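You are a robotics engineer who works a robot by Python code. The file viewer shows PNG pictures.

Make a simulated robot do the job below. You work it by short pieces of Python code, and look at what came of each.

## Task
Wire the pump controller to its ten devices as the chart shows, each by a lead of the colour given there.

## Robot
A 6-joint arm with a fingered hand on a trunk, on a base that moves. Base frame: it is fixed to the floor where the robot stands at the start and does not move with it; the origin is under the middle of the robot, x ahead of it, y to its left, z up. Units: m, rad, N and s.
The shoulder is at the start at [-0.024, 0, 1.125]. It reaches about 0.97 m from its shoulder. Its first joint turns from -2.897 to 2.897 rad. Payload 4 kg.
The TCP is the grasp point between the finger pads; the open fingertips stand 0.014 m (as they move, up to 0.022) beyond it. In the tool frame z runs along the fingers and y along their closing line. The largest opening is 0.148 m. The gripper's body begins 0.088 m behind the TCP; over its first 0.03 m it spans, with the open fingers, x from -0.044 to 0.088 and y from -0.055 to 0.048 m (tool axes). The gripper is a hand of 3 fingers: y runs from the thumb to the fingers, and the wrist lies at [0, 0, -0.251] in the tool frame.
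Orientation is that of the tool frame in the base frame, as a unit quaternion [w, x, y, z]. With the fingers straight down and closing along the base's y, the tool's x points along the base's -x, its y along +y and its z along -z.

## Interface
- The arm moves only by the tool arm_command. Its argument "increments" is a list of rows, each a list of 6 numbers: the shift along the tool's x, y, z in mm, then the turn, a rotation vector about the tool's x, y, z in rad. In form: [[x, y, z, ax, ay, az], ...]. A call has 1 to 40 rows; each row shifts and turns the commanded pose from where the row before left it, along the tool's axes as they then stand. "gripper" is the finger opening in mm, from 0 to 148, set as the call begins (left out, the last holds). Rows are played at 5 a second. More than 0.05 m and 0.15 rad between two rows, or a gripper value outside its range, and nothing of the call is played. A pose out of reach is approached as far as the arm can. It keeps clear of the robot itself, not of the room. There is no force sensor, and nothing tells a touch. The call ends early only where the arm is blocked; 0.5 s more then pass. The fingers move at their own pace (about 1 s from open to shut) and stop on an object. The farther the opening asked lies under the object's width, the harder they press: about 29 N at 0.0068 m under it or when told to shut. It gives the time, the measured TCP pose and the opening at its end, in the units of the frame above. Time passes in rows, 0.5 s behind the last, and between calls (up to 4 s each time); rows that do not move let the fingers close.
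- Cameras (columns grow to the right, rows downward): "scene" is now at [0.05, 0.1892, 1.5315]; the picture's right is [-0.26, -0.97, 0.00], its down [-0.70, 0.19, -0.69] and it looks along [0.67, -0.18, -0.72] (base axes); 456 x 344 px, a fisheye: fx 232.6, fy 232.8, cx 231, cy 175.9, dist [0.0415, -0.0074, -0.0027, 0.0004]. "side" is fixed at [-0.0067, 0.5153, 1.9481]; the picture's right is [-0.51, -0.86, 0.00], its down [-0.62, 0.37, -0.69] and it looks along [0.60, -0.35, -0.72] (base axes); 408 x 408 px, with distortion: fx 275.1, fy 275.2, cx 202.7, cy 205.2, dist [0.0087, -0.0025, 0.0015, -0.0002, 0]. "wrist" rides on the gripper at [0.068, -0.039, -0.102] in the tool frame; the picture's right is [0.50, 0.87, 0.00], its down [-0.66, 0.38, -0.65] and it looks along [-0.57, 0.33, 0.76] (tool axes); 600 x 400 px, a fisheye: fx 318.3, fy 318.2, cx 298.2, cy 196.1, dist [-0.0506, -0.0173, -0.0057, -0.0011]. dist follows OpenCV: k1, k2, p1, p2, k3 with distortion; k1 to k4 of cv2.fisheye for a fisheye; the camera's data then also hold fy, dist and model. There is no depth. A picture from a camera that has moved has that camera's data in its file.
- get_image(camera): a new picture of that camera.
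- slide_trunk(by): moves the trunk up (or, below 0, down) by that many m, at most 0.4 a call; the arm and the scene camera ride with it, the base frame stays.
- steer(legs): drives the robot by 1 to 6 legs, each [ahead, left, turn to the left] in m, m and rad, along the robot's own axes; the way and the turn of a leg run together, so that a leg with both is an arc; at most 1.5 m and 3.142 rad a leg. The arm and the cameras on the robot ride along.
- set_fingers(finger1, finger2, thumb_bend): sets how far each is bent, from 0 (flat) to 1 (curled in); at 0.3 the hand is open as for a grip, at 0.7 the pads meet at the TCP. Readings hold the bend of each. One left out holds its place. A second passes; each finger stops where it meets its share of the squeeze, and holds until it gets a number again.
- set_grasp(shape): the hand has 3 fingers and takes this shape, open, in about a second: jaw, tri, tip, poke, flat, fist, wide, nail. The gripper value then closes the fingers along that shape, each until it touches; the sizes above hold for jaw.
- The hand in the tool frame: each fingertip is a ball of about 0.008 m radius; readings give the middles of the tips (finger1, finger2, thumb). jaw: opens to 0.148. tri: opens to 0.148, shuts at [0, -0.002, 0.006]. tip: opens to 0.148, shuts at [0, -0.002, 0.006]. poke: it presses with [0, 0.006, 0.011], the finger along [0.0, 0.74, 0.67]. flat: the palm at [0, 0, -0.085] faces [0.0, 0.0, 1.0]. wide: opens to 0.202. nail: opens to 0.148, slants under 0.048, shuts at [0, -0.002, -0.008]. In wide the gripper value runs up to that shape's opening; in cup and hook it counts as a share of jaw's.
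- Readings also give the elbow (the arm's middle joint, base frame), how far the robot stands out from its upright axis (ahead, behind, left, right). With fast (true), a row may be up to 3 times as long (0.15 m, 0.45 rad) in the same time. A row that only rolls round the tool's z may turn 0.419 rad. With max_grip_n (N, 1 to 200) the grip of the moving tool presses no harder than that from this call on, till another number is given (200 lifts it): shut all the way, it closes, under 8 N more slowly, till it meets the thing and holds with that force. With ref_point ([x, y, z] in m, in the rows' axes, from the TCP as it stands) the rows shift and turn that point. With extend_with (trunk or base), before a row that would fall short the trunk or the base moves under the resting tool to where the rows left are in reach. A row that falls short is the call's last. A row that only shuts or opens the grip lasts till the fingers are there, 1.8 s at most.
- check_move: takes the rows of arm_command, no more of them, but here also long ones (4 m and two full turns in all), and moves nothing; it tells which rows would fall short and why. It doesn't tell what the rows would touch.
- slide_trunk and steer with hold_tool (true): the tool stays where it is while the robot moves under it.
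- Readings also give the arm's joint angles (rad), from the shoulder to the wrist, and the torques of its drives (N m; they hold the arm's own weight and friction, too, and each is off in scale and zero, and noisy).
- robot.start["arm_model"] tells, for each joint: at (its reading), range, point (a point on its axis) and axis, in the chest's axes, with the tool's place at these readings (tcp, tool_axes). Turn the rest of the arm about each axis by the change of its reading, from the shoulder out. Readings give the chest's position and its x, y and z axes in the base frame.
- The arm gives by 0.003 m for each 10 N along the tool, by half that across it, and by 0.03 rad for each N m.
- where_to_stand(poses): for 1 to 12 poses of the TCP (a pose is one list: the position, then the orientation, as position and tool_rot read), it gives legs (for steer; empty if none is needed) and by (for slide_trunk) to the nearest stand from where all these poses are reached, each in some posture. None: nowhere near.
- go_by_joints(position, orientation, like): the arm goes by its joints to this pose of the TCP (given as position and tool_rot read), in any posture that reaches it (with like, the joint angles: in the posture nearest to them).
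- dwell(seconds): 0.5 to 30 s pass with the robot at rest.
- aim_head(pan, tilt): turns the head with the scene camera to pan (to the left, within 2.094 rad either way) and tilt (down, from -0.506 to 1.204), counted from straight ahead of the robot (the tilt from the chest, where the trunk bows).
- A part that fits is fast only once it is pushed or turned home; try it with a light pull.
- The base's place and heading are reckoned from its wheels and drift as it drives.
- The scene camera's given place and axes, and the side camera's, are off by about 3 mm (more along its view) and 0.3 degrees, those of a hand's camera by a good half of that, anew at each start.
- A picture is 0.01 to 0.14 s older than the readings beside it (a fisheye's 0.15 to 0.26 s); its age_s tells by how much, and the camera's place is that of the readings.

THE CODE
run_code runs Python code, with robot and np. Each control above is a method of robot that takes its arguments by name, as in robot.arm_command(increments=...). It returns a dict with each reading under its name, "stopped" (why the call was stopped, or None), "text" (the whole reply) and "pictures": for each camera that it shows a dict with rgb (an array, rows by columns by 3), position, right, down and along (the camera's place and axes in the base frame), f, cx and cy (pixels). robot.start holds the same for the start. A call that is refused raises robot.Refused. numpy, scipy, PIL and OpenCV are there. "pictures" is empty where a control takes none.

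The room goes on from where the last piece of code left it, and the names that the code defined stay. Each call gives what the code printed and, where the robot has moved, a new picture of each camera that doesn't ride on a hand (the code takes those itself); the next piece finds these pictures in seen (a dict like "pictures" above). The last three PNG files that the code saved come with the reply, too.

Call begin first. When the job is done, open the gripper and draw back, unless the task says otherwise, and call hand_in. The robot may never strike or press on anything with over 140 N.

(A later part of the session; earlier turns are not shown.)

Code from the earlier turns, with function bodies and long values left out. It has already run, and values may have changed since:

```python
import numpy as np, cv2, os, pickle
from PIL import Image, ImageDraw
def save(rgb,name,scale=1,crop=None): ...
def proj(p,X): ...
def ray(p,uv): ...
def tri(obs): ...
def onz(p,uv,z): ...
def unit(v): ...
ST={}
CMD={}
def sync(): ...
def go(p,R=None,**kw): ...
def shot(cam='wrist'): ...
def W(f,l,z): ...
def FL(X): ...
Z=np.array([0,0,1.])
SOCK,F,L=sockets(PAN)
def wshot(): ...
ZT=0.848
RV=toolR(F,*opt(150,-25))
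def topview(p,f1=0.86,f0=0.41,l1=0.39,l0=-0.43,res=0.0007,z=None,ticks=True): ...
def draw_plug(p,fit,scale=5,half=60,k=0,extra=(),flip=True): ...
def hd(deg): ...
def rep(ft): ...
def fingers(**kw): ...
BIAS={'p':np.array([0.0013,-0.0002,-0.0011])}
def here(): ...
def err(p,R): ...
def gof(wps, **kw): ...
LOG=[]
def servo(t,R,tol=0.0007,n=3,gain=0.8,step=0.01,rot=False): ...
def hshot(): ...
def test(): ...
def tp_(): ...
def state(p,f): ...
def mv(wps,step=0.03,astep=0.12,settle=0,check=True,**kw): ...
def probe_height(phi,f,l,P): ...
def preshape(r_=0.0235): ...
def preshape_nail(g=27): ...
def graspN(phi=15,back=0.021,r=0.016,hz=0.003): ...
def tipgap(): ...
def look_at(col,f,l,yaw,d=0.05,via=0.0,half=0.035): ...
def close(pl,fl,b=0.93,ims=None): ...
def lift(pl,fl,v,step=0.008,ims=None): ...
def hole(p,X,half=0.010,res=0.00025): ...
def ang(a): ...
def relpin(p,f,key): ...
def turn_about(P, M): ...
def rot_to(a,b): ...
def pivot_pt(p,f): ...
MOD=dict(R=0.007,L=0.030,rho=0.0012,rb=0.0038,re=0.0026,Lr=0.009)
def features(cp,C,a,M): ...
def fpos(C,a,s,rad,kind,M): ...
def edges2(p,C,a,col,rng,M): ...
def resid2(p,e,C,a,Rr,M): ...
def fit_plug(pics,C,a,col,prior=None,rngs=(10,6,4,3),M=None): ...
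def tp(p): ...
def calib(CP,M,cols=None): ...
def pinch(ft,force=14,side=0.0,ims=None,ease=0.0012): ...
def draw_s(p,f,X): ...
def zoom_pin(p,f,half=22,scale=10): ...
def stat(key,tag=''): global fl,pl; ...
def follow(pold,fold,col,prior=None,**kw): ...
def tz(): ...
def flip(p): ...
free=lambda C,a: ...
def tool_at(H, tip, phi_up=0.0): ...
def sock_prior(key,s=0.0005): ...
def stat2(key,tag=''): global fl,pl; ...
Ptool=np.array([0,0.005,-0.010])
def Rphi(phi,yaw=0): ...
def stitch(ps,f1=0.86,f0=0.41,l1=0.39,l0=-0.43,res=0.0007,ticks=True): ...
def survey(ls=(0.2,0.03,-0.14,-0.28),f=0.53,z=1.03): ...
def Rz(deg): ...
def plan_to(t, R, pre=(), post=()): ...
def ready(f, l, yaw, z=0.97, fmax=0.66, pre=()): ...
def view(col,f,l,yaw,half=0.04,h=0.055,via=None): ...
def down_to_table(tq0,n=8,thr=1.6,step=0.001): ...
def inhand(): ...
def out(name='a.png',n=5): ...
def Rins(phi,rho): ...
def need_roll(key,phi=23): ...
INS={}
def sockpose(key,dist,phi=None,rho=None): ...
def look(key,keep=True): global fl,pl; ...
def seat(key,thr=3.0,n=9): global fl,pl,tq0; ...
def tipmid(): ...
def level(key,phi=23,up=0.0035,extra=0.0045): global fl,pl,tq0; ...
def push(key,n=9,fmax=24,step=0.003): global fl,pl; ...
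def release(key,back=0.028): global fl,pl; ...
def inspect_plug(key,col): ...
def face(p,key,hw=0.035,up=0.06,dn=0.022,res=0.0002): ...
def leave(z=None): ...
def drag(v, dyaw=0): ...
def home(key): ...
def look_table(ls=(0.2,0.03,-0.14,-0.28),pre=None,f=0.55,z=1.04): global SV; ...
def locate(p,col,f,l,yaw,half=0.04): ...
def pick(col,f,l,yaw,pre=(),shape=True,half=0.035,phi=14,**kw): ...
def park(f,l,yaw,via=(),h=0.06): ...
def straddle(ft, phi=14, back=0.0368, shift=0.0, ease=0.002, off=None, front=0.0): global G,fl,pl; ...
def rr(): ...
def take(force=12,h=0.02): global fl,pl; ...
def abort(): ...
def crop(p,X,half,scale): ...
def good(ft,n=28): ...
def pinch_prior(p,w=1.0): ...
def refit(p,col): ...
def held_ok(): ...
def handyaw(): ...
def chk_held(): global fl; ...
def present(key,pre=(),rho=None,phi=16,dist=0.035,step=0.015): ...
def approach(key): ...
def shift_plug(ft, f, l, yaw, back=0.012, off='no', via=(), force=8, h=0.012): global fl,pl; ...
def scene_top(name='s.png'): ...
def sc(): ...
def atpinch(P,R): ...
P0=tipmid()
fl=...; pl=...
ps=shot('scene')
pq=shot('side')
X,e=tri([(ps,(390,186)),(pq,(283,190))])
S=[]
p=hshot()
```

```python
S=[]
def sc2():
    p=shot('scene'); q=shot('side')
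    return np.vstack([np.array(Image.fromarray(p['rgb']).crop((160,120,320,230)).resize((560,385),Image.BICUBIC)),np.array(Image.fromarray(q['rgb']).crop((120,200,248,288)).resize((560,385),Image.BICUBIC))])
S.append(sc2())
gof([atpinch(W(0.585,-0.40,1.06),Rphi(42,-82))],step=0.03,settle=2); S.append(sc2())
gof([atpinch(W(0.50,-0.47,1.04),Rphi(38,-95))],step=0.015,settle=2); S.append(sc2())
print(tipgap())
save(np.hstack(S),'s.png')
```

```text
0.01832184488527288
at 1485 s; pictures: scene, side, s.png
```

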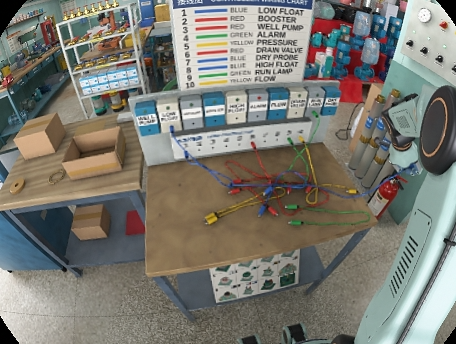

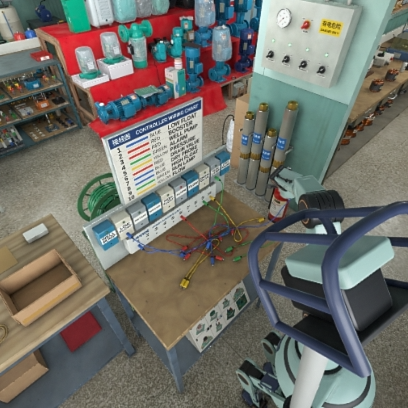

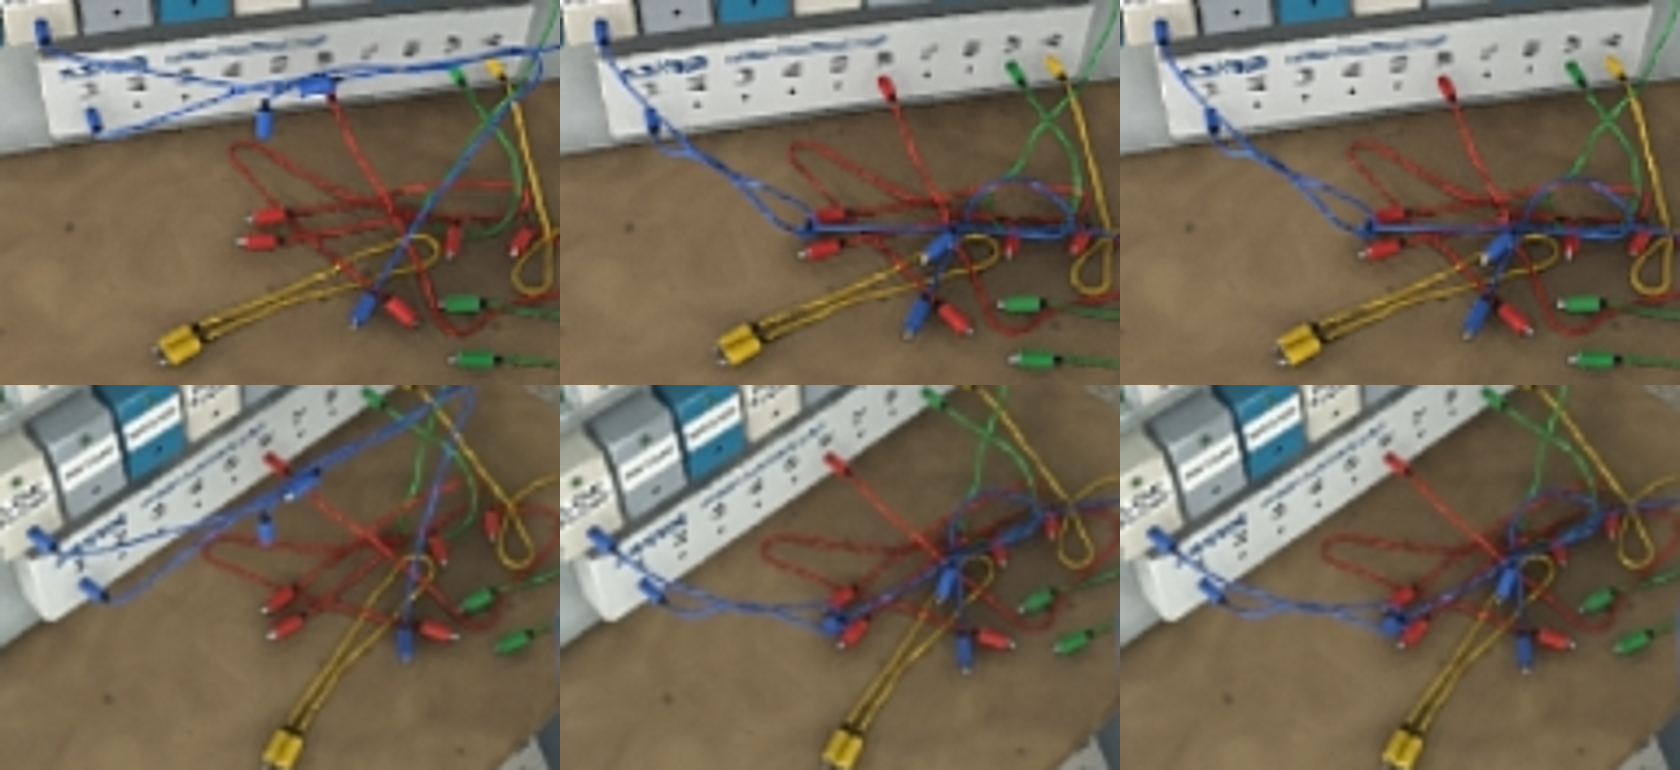

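```python
ims=[]
gof([atpinch(W(0.58,-0.38,1.04),Rphi(20,-45)),atpinch(W(0.66,-0.35,1.04),Rphi(16,-10))],step=0.018,astep=0.1,settle=3)
pl=hshot(); fl=refit(pl,'blue'); print((np.array(inhand())*1000).round(1),handyaw(),ang(fl['a']),tp_(),fl['kinds']); ims.append(draw_plug(pl,fl,3))
present('d10'); seat('d10')
out(); save(flip(pl),'w.png',1.5)
```

```text
[39.4 -0.6  4.7] 1.6461821546939814 yaw -11.9 pitch 2.8 ([(9.6, -11.0), (9.9, -11.4), (-26.9, -43.2)], [0.75, 0.74, 1.0]) [11, 19, 0, 0, 0]
   pin-hole [-37.4   2.6   3.7] yaw 3.9 pitch 1.8 | hole [-0.8  0.4] | hand [37.5 -0.   3. ] gap 17.6 [0, 1, 0, 0, 0] 1.37
Traceback (most recent call last):
  File "code156", line 5, in <module>
    present('d10'); seat('d10')
    ~~~~~~~^^^^^^^
RuntimeError: plug not seen in the hand
at 1491 s; pictures: scene, side
```

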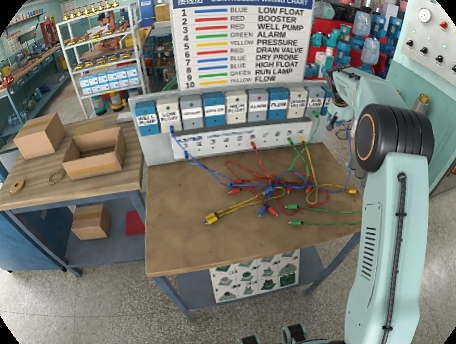

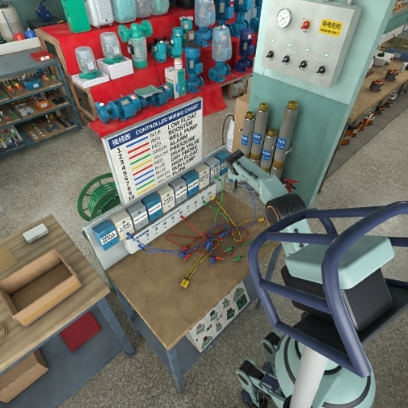

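```python
save(flip(pl),'w.png',1.5); save(draw_plug(pl,fl,6,50),'a.png')
c=proj(pl,fl['C']-fl['a']*0.006).astype(int); print(pl['rgb'][c[1]-2:c[1]+3:2,c[0]-2:c[0]+3:2].reshape(-1,3))
c=proj(pl,SOCK['d10']+Z*0.008).astype(int); print(pl['rgb'][c[1],c[0]])
```

```text
[[ 35  59 107]
 [ 36  60 110]
 [ 38  63 114]
 [ 34  60 110]
 [ 35  62 112]
 [ 37  63 114]
 [ 34  60 112]
 [ 35  62 113]
 [ 36  63 115]]
[21 66 86]
at 1491 s; pictures: w.png, a.png
```

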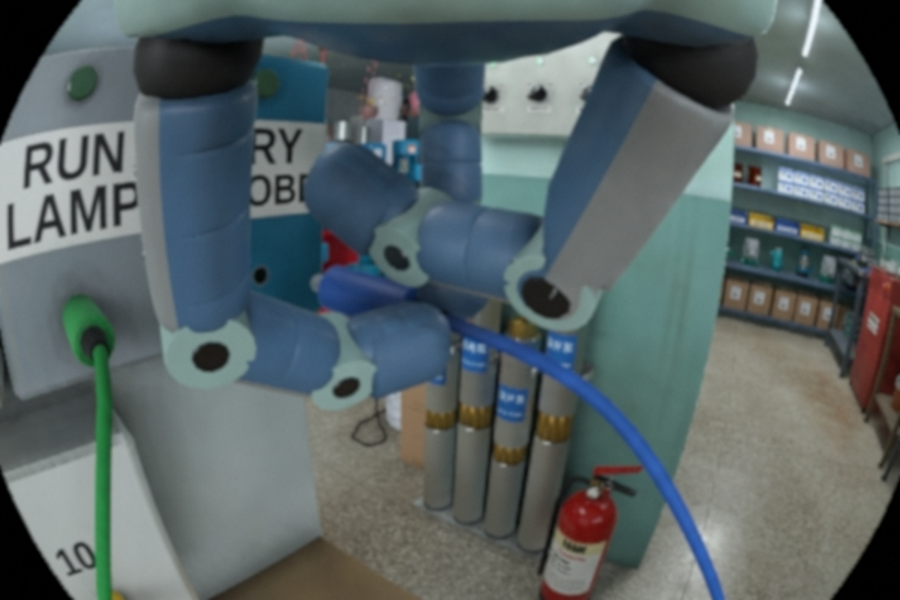

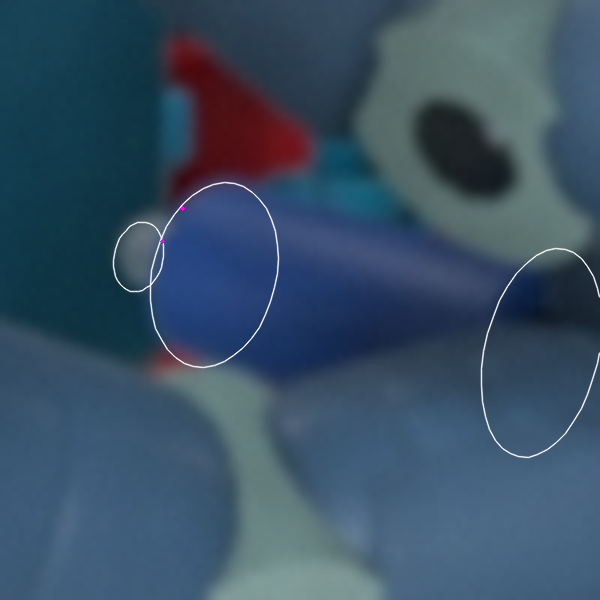

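```python
s=open('lib14.py').read()
old="if near[i] and (lo[2]-lo[0]>0.2*lo[2]+2 or lo[1]-lo[0]>0.1*lo[1]+2): ok[i]=False"
assert old in s
s=s.replace(old,"if near[i] and lo[0]>0.5*lo[1] and (lo[2]-lo[0]>0.2*lo[2]+2 or lo[1]-lo[0]>0.1*lo[1]+2): ok[i]=False")
open('lib14.py','w').write(s); M0=dict(MOD); exec(s); MOD.update(M0)
ims=[]
go(CMD['p']+F*0.016,step=0.006,settle=3)
pl=hshot(); fl=refit(pl,'blue'); print((np.array(inhand())*1000).round(1),handyaw(),ang(fl['a']),fl['kinds']); ims.append(draw_plug(pl,fl,3))
try:
    approach('d10'); seat('d10')
finally:
    out(); save(flip(pl),'w.png',1.5)
```

```text
[37.7 -0.7  5.9] -1.0055949446686652 yaw 6.3 pitch 6.3 [8, 14, 0, 0, 0]
   pin-hole [-19.8   3.    4.8] yaw 6.3 pitch 7.1 | hole [-0.4 -0.1] | hand [37.8 -0.8  6.5] gap 17.6 [7, 15, 0, 0, 0] 0.08
   pin-hole [-14.    0.2   2.4] yaw 4.4 pitch 6.5 | hole [-0.9  0.4] | hand [37.5 -0.6  5.3] gap 17.6 [7, 14, 0, 0, 0] 0.34
   pin-hole [-9.2  1.   0.2] yaw 4.9 pitch 9.0 | hole [-1.  -0.2] | hand [37.5 -1.1  6.9] gap 17.6 [8, 17, 0, 0, 0] 0.16
   pin-hole [-9.4  1.3  0.3] yaw 5.2 pitch 9.0 | hole [-1.  -0.2] | hand [37.3 -1.1  6.9] gap 17.6 [8, 17, 0, 0, 0] 0.11
  seat [-1.1, -0.4, -2.1, -4.0] tip [-0.6  1.  -0.1] yaw 6.8 pitch 4.6
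at 1498 s; pictures: scene, side, a.png, w.png
```

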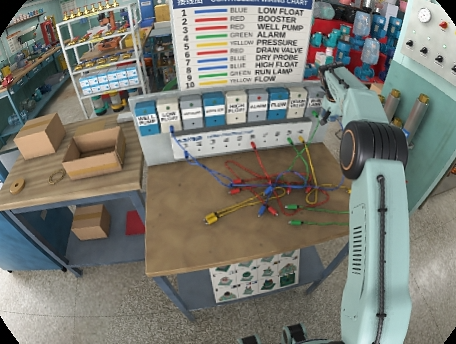

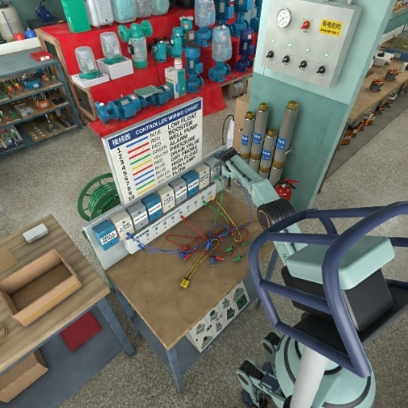

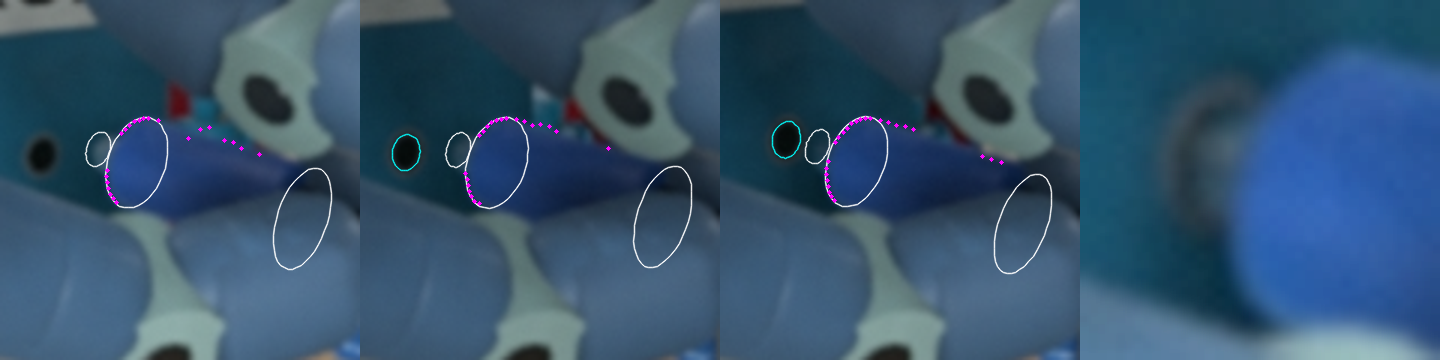

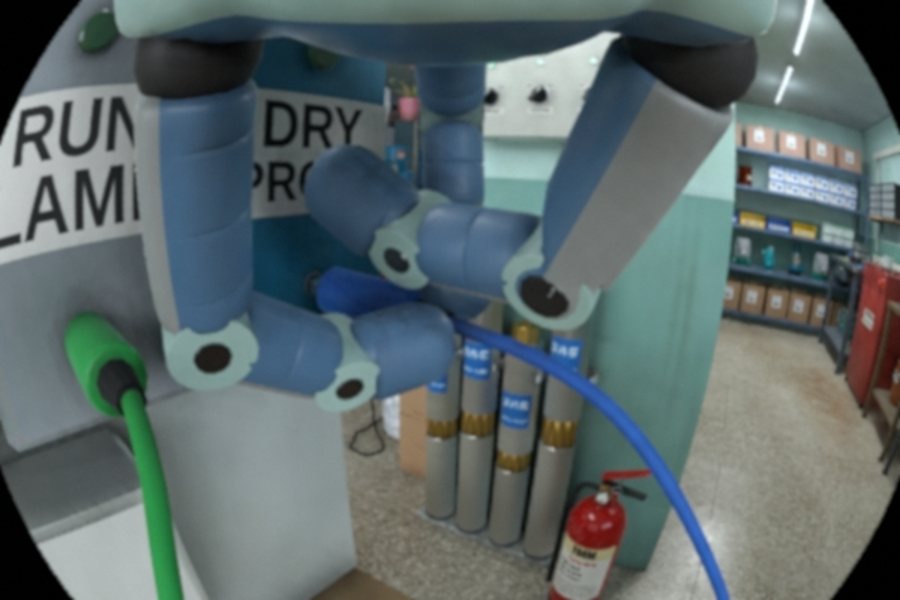

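```python
ims=[]
p=home('d10'); out(); save(flip(p),'w.png',1.2)
```

```text
level F [-9.1  1.1  0.7] gap 19.8 tips [-41.5   1.1   2.7] front [-6.6  0.6 -0.1] yaw -4.5 pitch 0.4 back 34.8 off [-2.2  3.1] [8, 12, 0, 1, 0]
   push F -6.6 0.1 0.2 tips [-41.1   0.8   3.4] front -6.1 yaw -3.5 pitch 0.8 gap 19.4 23
   push F -8.0 -0.2 -0.1 tips [-39.1   1.5   1.9] front -4.4 yaw -4.3 pitch 1.0 gap 19.4 25
   push F -8.4 -0.5 -0.3 tips [-38.9   1.7   2.2] front -2.7 yaw -2.4 pitch 2.0 gap 18.2 23
   push F -8.4 0.4 0.7 tips [-34.9   2.5   2.5] front 0.6 yaw -4.0 pitch 1.4 gap 18.2 21
   push F -10.2 -0.1 -0.1 tips [-33.8   1.6   3.6] front 1.6 yaw -3.9 pitch -0.2 gap 19.7 20
  pull [(3.6, -40.7), (0.6, -44.6), (0.4, -45.0)] front -1.4 yaw -1.1 pitch -0.5 [16, 10, 0, 0, 0]
  seated d10 front 0.5 yaw -2.4 pitch -2.4 [33, 13, 8, 14, 9] 0.18
at 1512 s; pictures: scene, side, a.png, w.png
```

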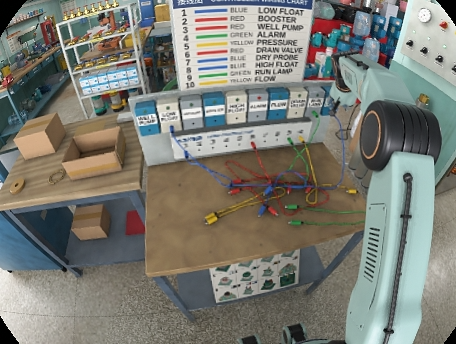

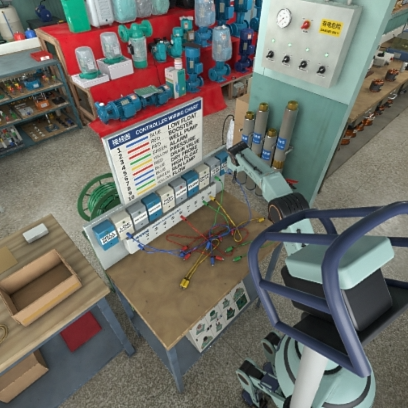

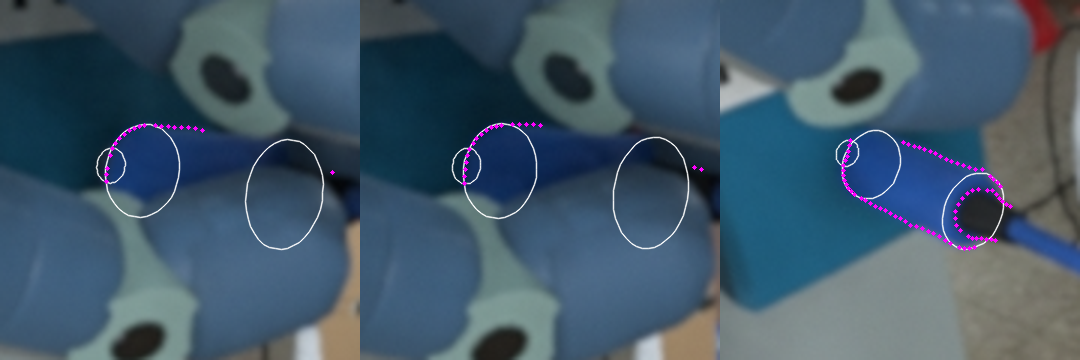

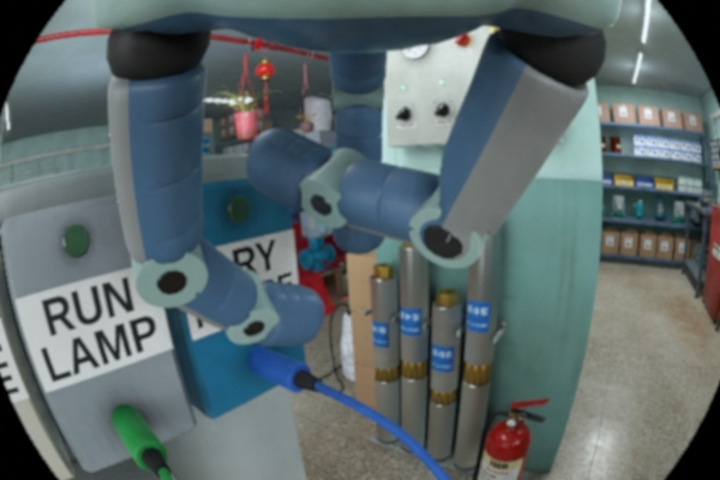

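```python
look_table(ls=(0.12,-0.03,-0.18,-0.3))
gof([(W(0.555,-0.03,0.975),RV)],settle=3); pa=wshot()
save(topview(pa,0.78,0.53,0.17,-0.25,0.00035),'a.png')
```

```text
at 1525 s; pictures: scene, side, top.png, a.png
```

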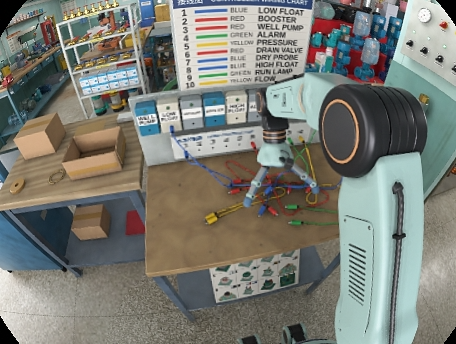

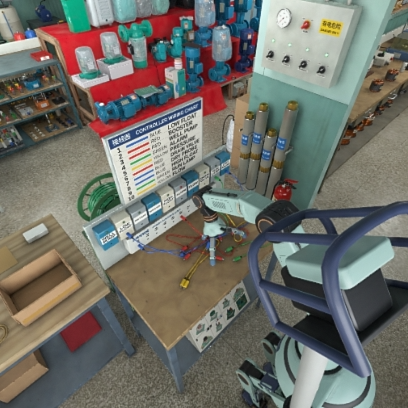

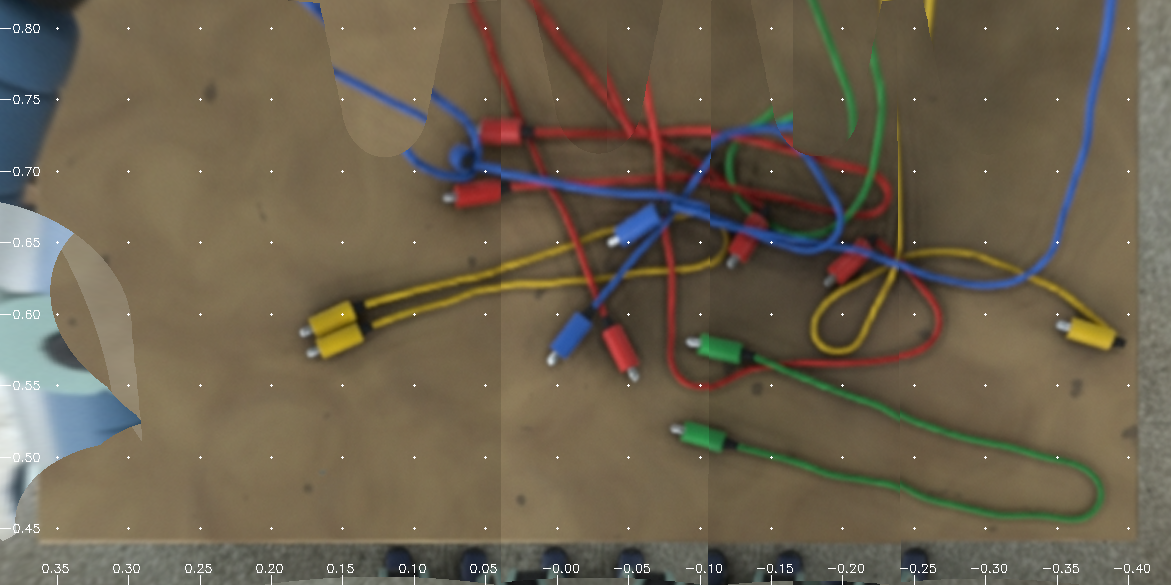

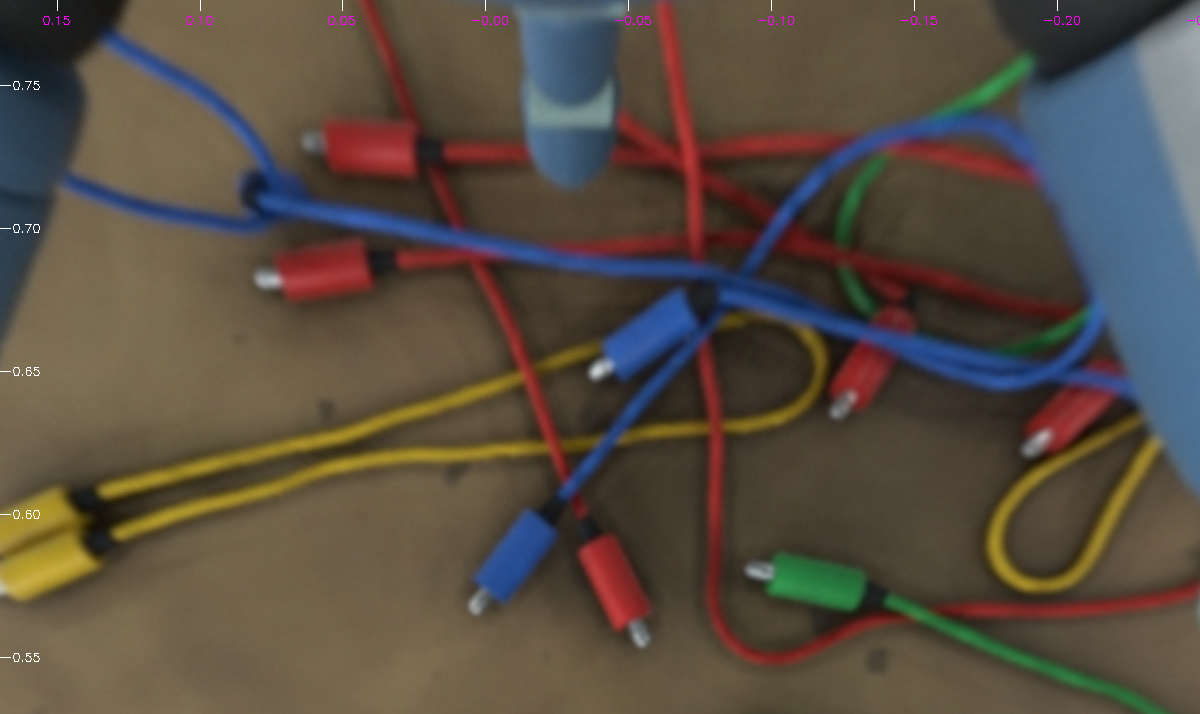

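```python
gof([(here()[0]+Z*0.04,None)])
ready(0.64,0.02,80,z=1.0)
R=Rphi(14,80); Pc=W(0.703,0.05,0.895)
gof([atpinch(Pc+Z*0.055-R[:,0]*0.03+hd(80)*0.02,R)],settle=3); p1=wshot()
R2=Rphi(14,35)
gof([atpinch(Pc+Z*0.055-R2[:,0]*0.04-F*0.03,R2)],settle=3); p2=wshot()
def gridpic(p,X,half=70,scale=5):
    c=proj(p,X); x0,y0=int(c[0]-half),int(c[1]-half)
    im=np.array(Image.fromarray(p['rgb']).crop((x0,y0,x0+2*half,y0+2*half)).resize((2*half*scale,)*2,Image.BICUBIC))[::-1,::-1].copy()
    return im,(lambda x,y:(x0+2*half-(x+.5)/scale-.5,y0+2*half-(y+.5)/scale-.5))
i1,m1=gridpic(p1,Pc-Z*0.015); i2,m2=gridpic(p2,Pc-Z*0.015)
save(np.hstack([i1,i2]),'a.png')
```

```text
([(19.7, -8.3), (20.3, -8.4), (-28.4, -40.0)], [0.69, 0.69, 1.0])
at 1541 s; pictures: scene, side, a.png
```

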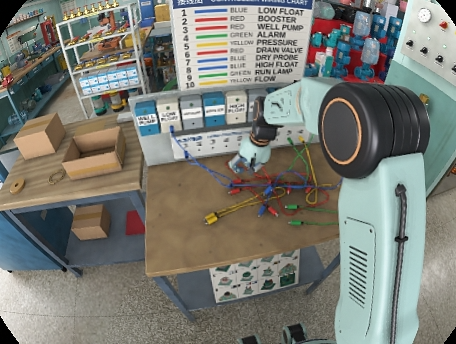

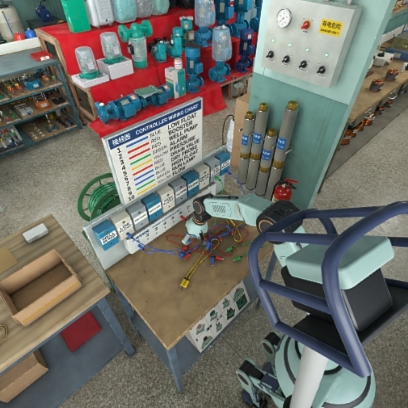

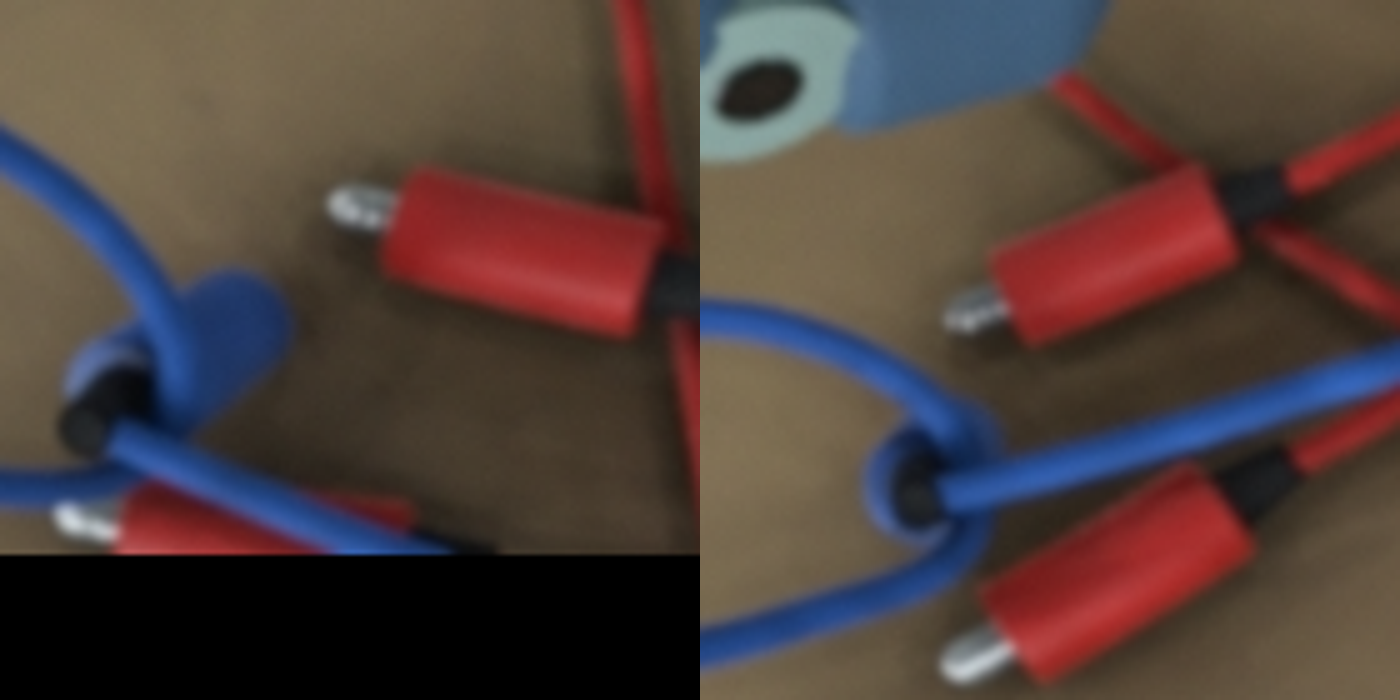

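```python
E0,e=tri([(p1,m1(98,425)),(p2,m2(225,492))]); print(FL(E0),e)
n1=np.cross(ray(p1,m1(120,433)),ray(p1,m1(400,542))); n2=np.cross(ray(p2,m2(245,492)),ray(p2,m2(690,366)))
d=unit(np.cross(n1,n2)); d*=-np.sign(d@L); print(FL(d),np.degrees(np.arccos(abs(unit(n1)@unit(n2)))))
A_=np.array([n1,n2,d]); X0=np.linalg.solve(A_,[n1@p1['position'],n2@p2['position'],d@E0]); print(FL(X0),FL(X0+d*0.03))
```

```text
[0.6864 0.0667 0.8893] [0.23115403373773397, 0.21679427151512423]
[-0.0689 -0.9749 -0.2116] 19.939680571903036
[0.6869 0.067  0.8874] [0.6848 0.0378 0.881 ]
at 1541 s; pictures: none, as the robot has not moved
```

```python
R=Rphi(14,86); Pc=X0+d*0.021-Z*0.0015; Pn=np.array([0,0.0055,-0.0115])
t=Pc-R@Pn
gof([(t+Z*0.04,R),(t+Z*0.012,R,0.01)],max_grip_n=2); servo(t+Z*0.012,R,tol=0.001,n=2); go(CMD['p']-Z*0.012,step=0.004,settle=2); p1=wshot()
fingers(finger1=0.95,finger2=0.95); go(CMD['p'],settle=2); print(tp_(),tipgap())
go(CMD['p'],max_grip_n=6); fingers(finger1=0.97,finger2=0.97); print(tp_(),tipgap())
go(CMD['p']+Z*0.06,step=0.008,settle=3); p2=wshot(); print(tp_(),tipgap())
save(np.hstack([flip(p1),flip(p2)]),'w.png',1.3)
```

```text
([(9.8, -11.5), (9.7, -11.9), (-25.8, -42.9)], [0.75, 0.75, 0.99]) 0.016615655268450897
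([(8.0, -16.0), (7.8, -16.0), (-26.0, -42.5)], [0.77, 0.77, 1.0]) 0.015601281998605113
([(8.1, -18.3), (7.8, -18.0), (-28.0, -40.7)], [0.78, 0.78, 1.0]) 0.016613548687742785
at 1553 s; pictures: scene, side, w.png
```

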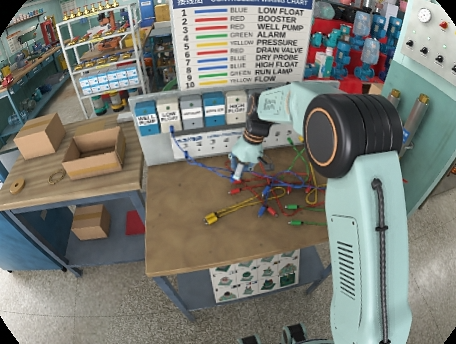

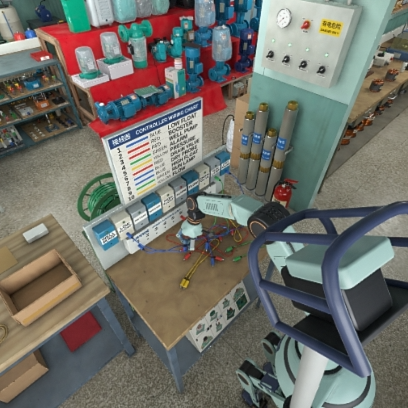

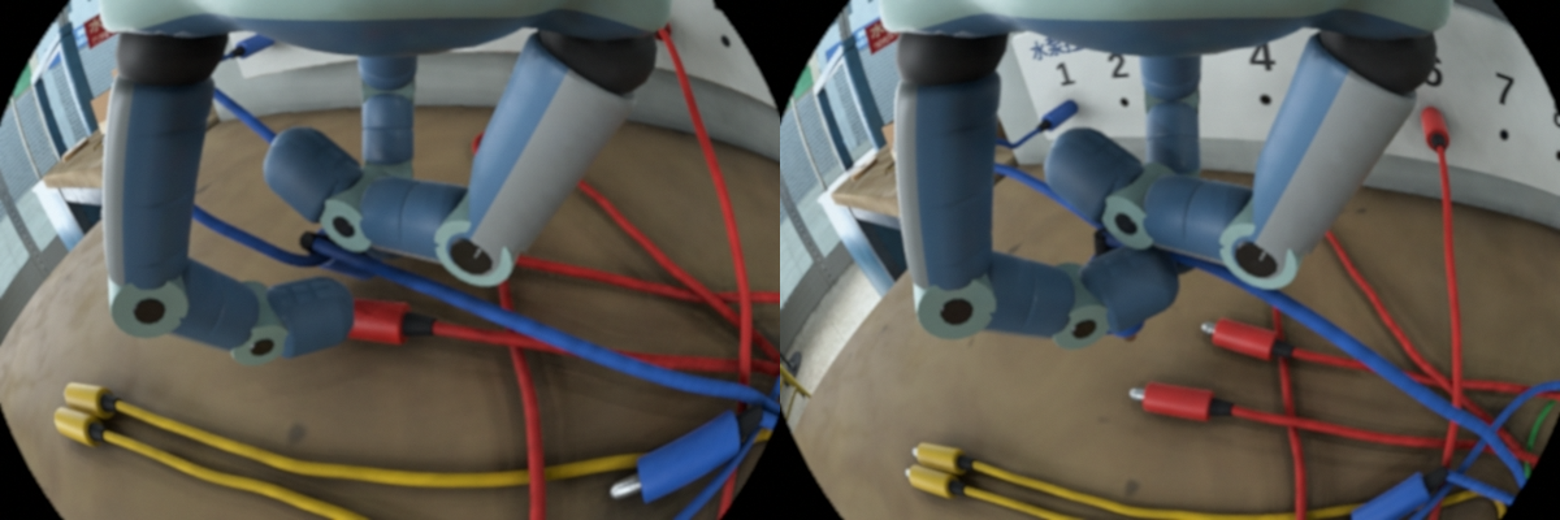

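```python
S=[sc2()]
go(CMD['p']+L*0.07+Z*0.03-F*0.01,step=0.012,settle=3); S.append(sc2()); p1=wshot()
go(CMD['p']+L*0.06-F*0.04+Z*0.0,step=0.012,settle=3); S.append(sc2()); p2=wshot(); print(tipgap())
save(np.hstack(S),'s.png',0.9); save(np.hstack([flip(p1),flip(p2)]),'w.png',1.3)
```

```text
0.016613548687742785
at 1557 s; pictures: scene, side, s.png, w.png
```

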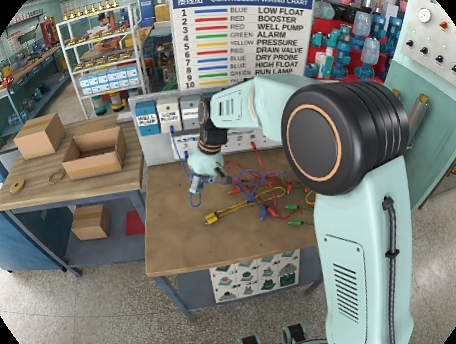

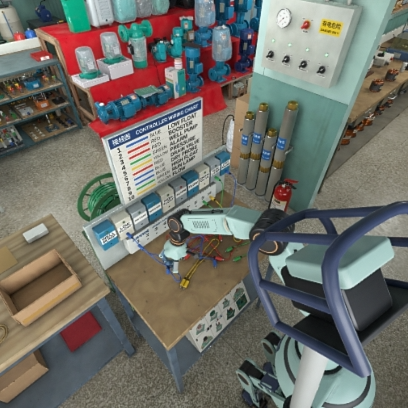

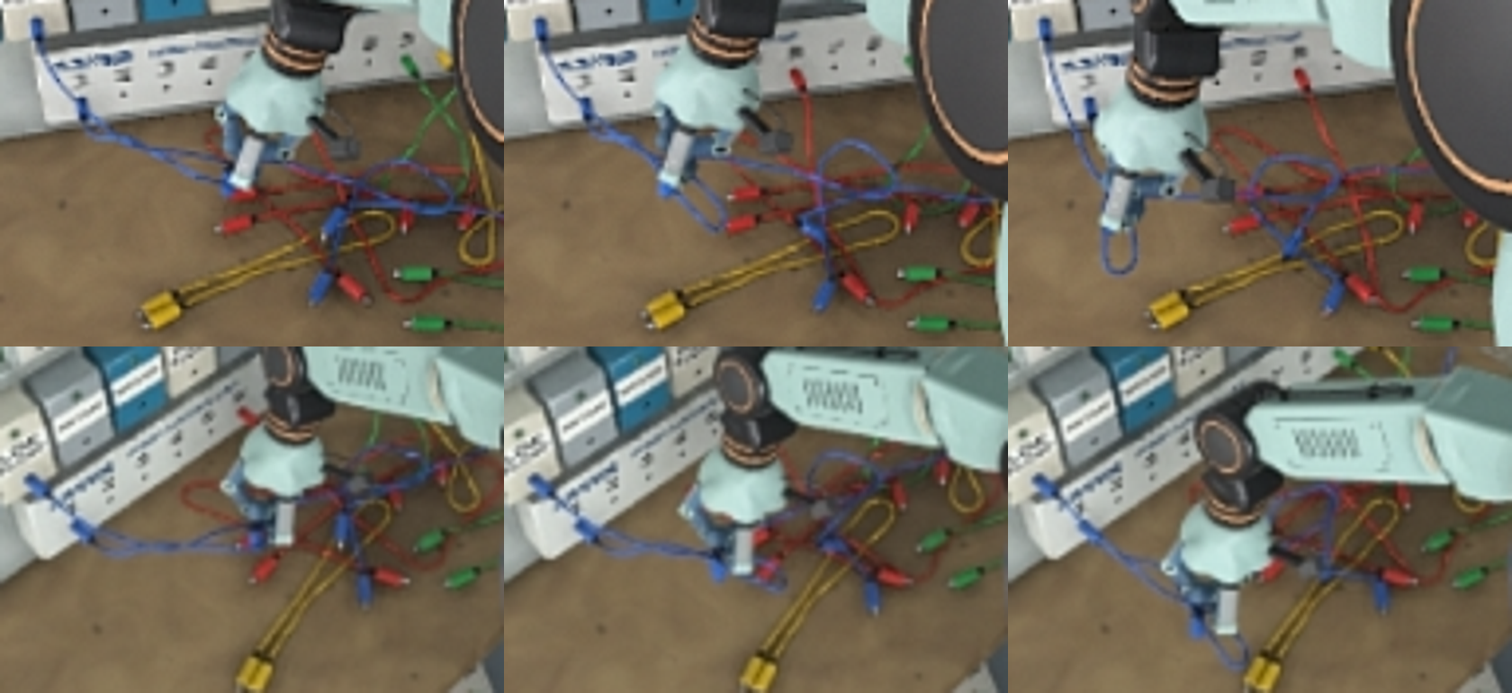

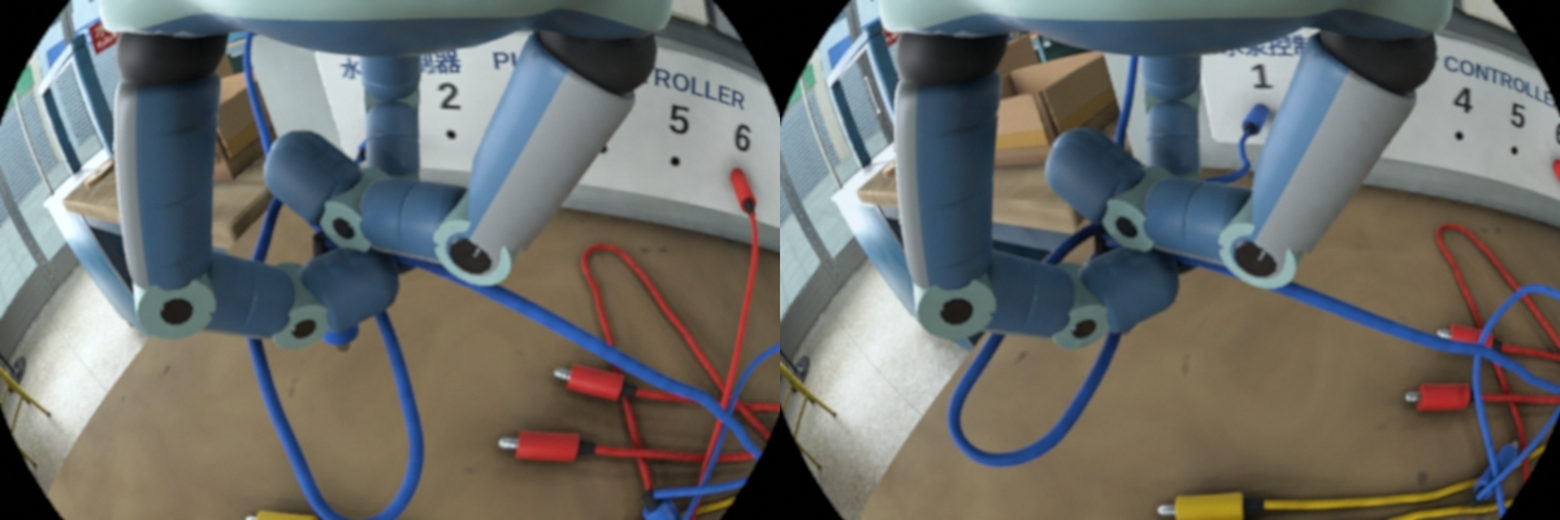

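```python
a=hd(80); pin=W(0.757,0.135,ZT); R=Rphi(14,80); Pn=np.mean(ST['r']['fingertips'][:2],0)
w=[(W(0.68,0.11,0.965),0.015),(pin-a*0.02+Z*0.085,0.012),(pin-a*0.024+Z*0.056,0.006),(pin-a*0.04+Z*0.046,0.005),(pin-a*0.056+Z*0.034,0.005),(pin-a*0.068+Z*0.030,0.005)]
gof([(P-R@Pn,R,s) for P,s in w],settle=1,max_grip_n=25)
go(CMD['p']+Z*0.008); fingers(finger1=0.6,finger2=0.6); go(CMD['p']+Z*0.06,step=0.012)
look_table(ls=(0.10,-0.05,-0.2),pre=[(W(0.64,0.06,1.0),None)])
```

```text
at 1578 s; pictures: scene, side, top.png
```

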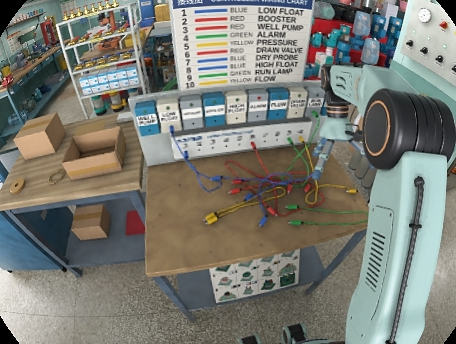

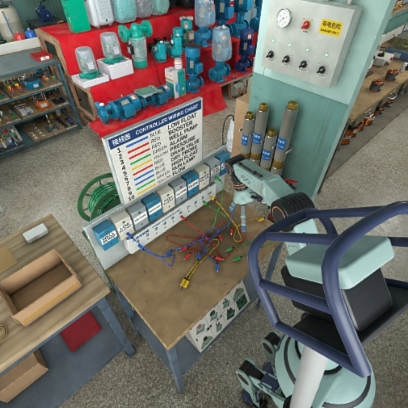

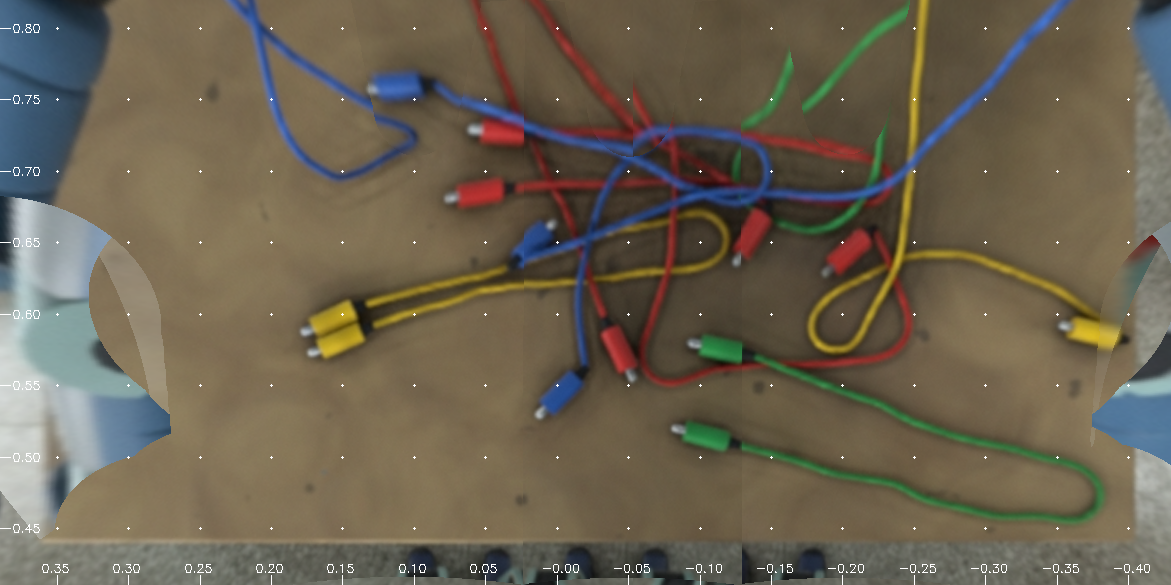

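```python
ims=[]
ready(0.64,0.05,90,z=1.0)
R=Rphi(12,93)
gof([atpinch(W(0.75,0.07,0.95),R)],settle=3); p=wshot(); ft=locate(p,'blue',0.759,0.113,93,0.025); rep(ft); good(ft,45)
save(flip(p),'v.png',1.2)
h=straddle(ft,off=(-0.007,0.012,0.022))
ok=h<11.7 and take(); print(ok,handyaw())
out(); save(flip(pl),'w.png',1.2)
```

```text
([(20.1, -7.9), (19.4, -7.7), (-26.0, -37.3)], [0.69, 0.69, 1.0])
  plug mid [0.7585 0.111  0.855 ] yaw 94.5 pitch -0.3 n 74 [35, 11, 8, 11, 9] med 0.21 []
  plug mid [0.7581 0.1102 0.8551] yaw 93.4 pitch -1.3 n 54 [18, 17, 7, 5, 7] med 0.23 []
  down [9.5 9.3] 2.9 [9.8 9.6] hand [32.2 -0.3  2.3] [16, 20, 0, 3, 7]
  light [(11.5, -11.8), (11.0, -11.5)] gap 20.2 [12.3 12.9] [10.2 10.1]
  tight [(10.1, -9.9), (10.5, -9.7)] gap 18.7 [9.4 9.5]
  up gap 18.7 yaw 94.4 pitch 10.0 [0.7572 0.1235 0.8781] hand [36.5 -0.   4.3] [18, 20, 0, 3, 0] 0.11
True -1.1212885516077977
at 1609 s; pictures: scene, side, v.png, a.png, w.png
```

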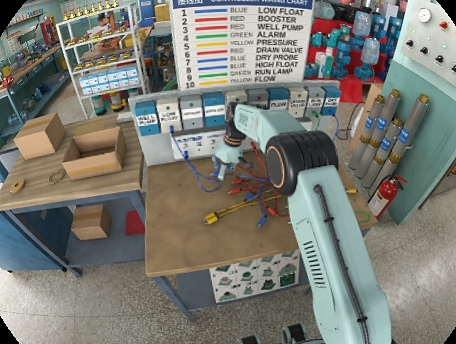

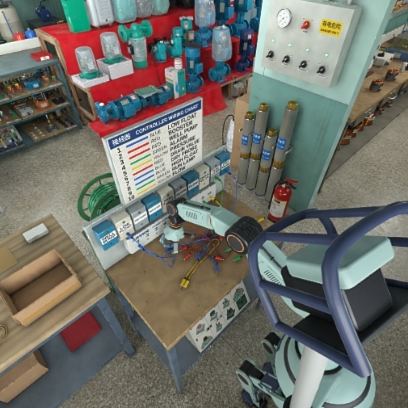

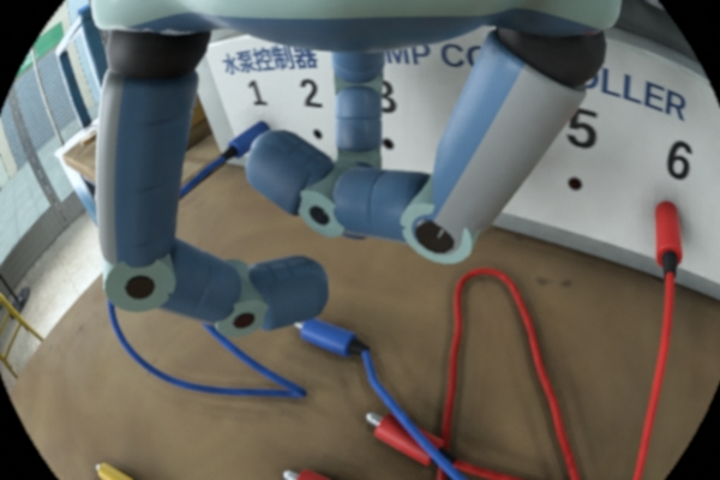

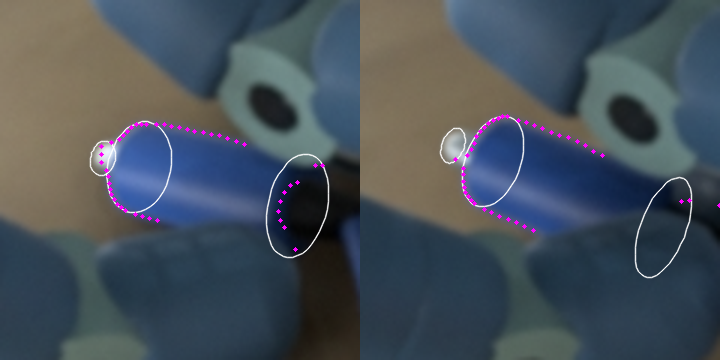

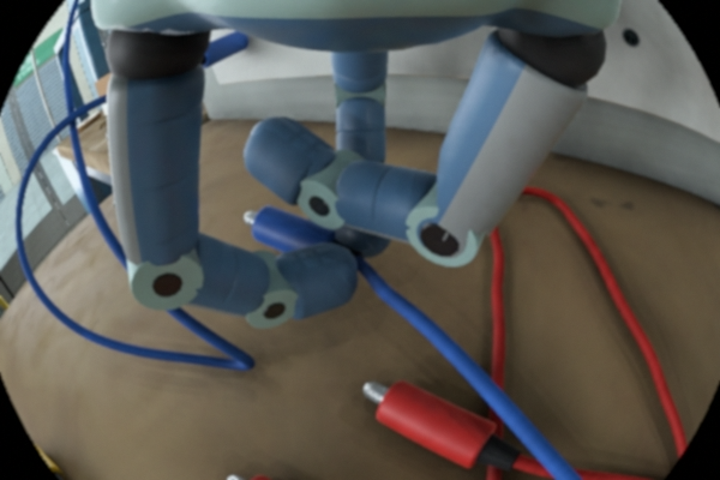

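```python
src='''
def present(key,pre=(),rho=None,phi=16,dist=0.033,step=0.015,top=0.0):
    chk_held(); INS.update(key=key,phi=phi,rho=need_roll(key) if rho is None else rho); INS['u']=Rins(0,INS['rho'])@[0,0,-1.]
    t,R=sockpose(key,dist); w=plan_to(t-F*(0.01 if top else 0.03)+Z*top,R,pre,[(t,R,0.012)])
    gof(w,step=step,astep=0.10,settle=2); rebias(); approach(key)
def rebias():
    BIAS['p']=here()[0]-CMD['p']
    if np.linalg.norm(BIAS['p'])>0.006: sync(); BIAS['p']=here()[0]-CMD['p']
def plug_in(key,**kw):
    try: present(key,**kw); seat(key)
    finally: out(); save(flip(pl),'w.png',1.2)
'''
open('lib18.py','a').write(src); exec(src)
ims=[]
t0=here()[0]
plug_in('c8',pre=[(t0+Z*0.04-L*0.02-F*0.01,None),(W(0.70,0.0,1.0),Rphi(14,45))],top=0.055)
```

```text
pin-hole [-29.7  -1.6  -0.3] yaw -1.4 pitch 12.4 | hole [-0.5  0.1] | hand [37.1 -0.1  5.5] gap 18.7 [11, 20, 0, 0, 0] 0.10
   pin-hole [-14.7  -0.2   0.3] yaw 0.4 pitch 12.6 | hole [-0.2  0.6] | hand [37.  -0.   5.4] gap 18.7 [14, 20, 0, 0, 0] 0.10
   pin-hole [-8.8 -0.1  1.2] yaw 1.0 pitch 12.7 | hole [-0.2 -0.3] | hand [36.8  0.1  5.1] gap 18.7 [14, 20, 0, 0, 0] 0.10
   pin-hole [-8.8 -0.1  1.4] yaw 0.9 pitch 12.2 | hole [-0.2 -0.5] | hand [36.8  0.   4.9] gap 18.7 [15, 20, 0, 0, 0] 0.10
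  seat [-1.9, -1.7, -1.8, -3.5] tip [0.2 0.8 1. ] yaw 1.6 pitch 14.6
at 1622 s; pictures: scene, side, a.png, w.png
```

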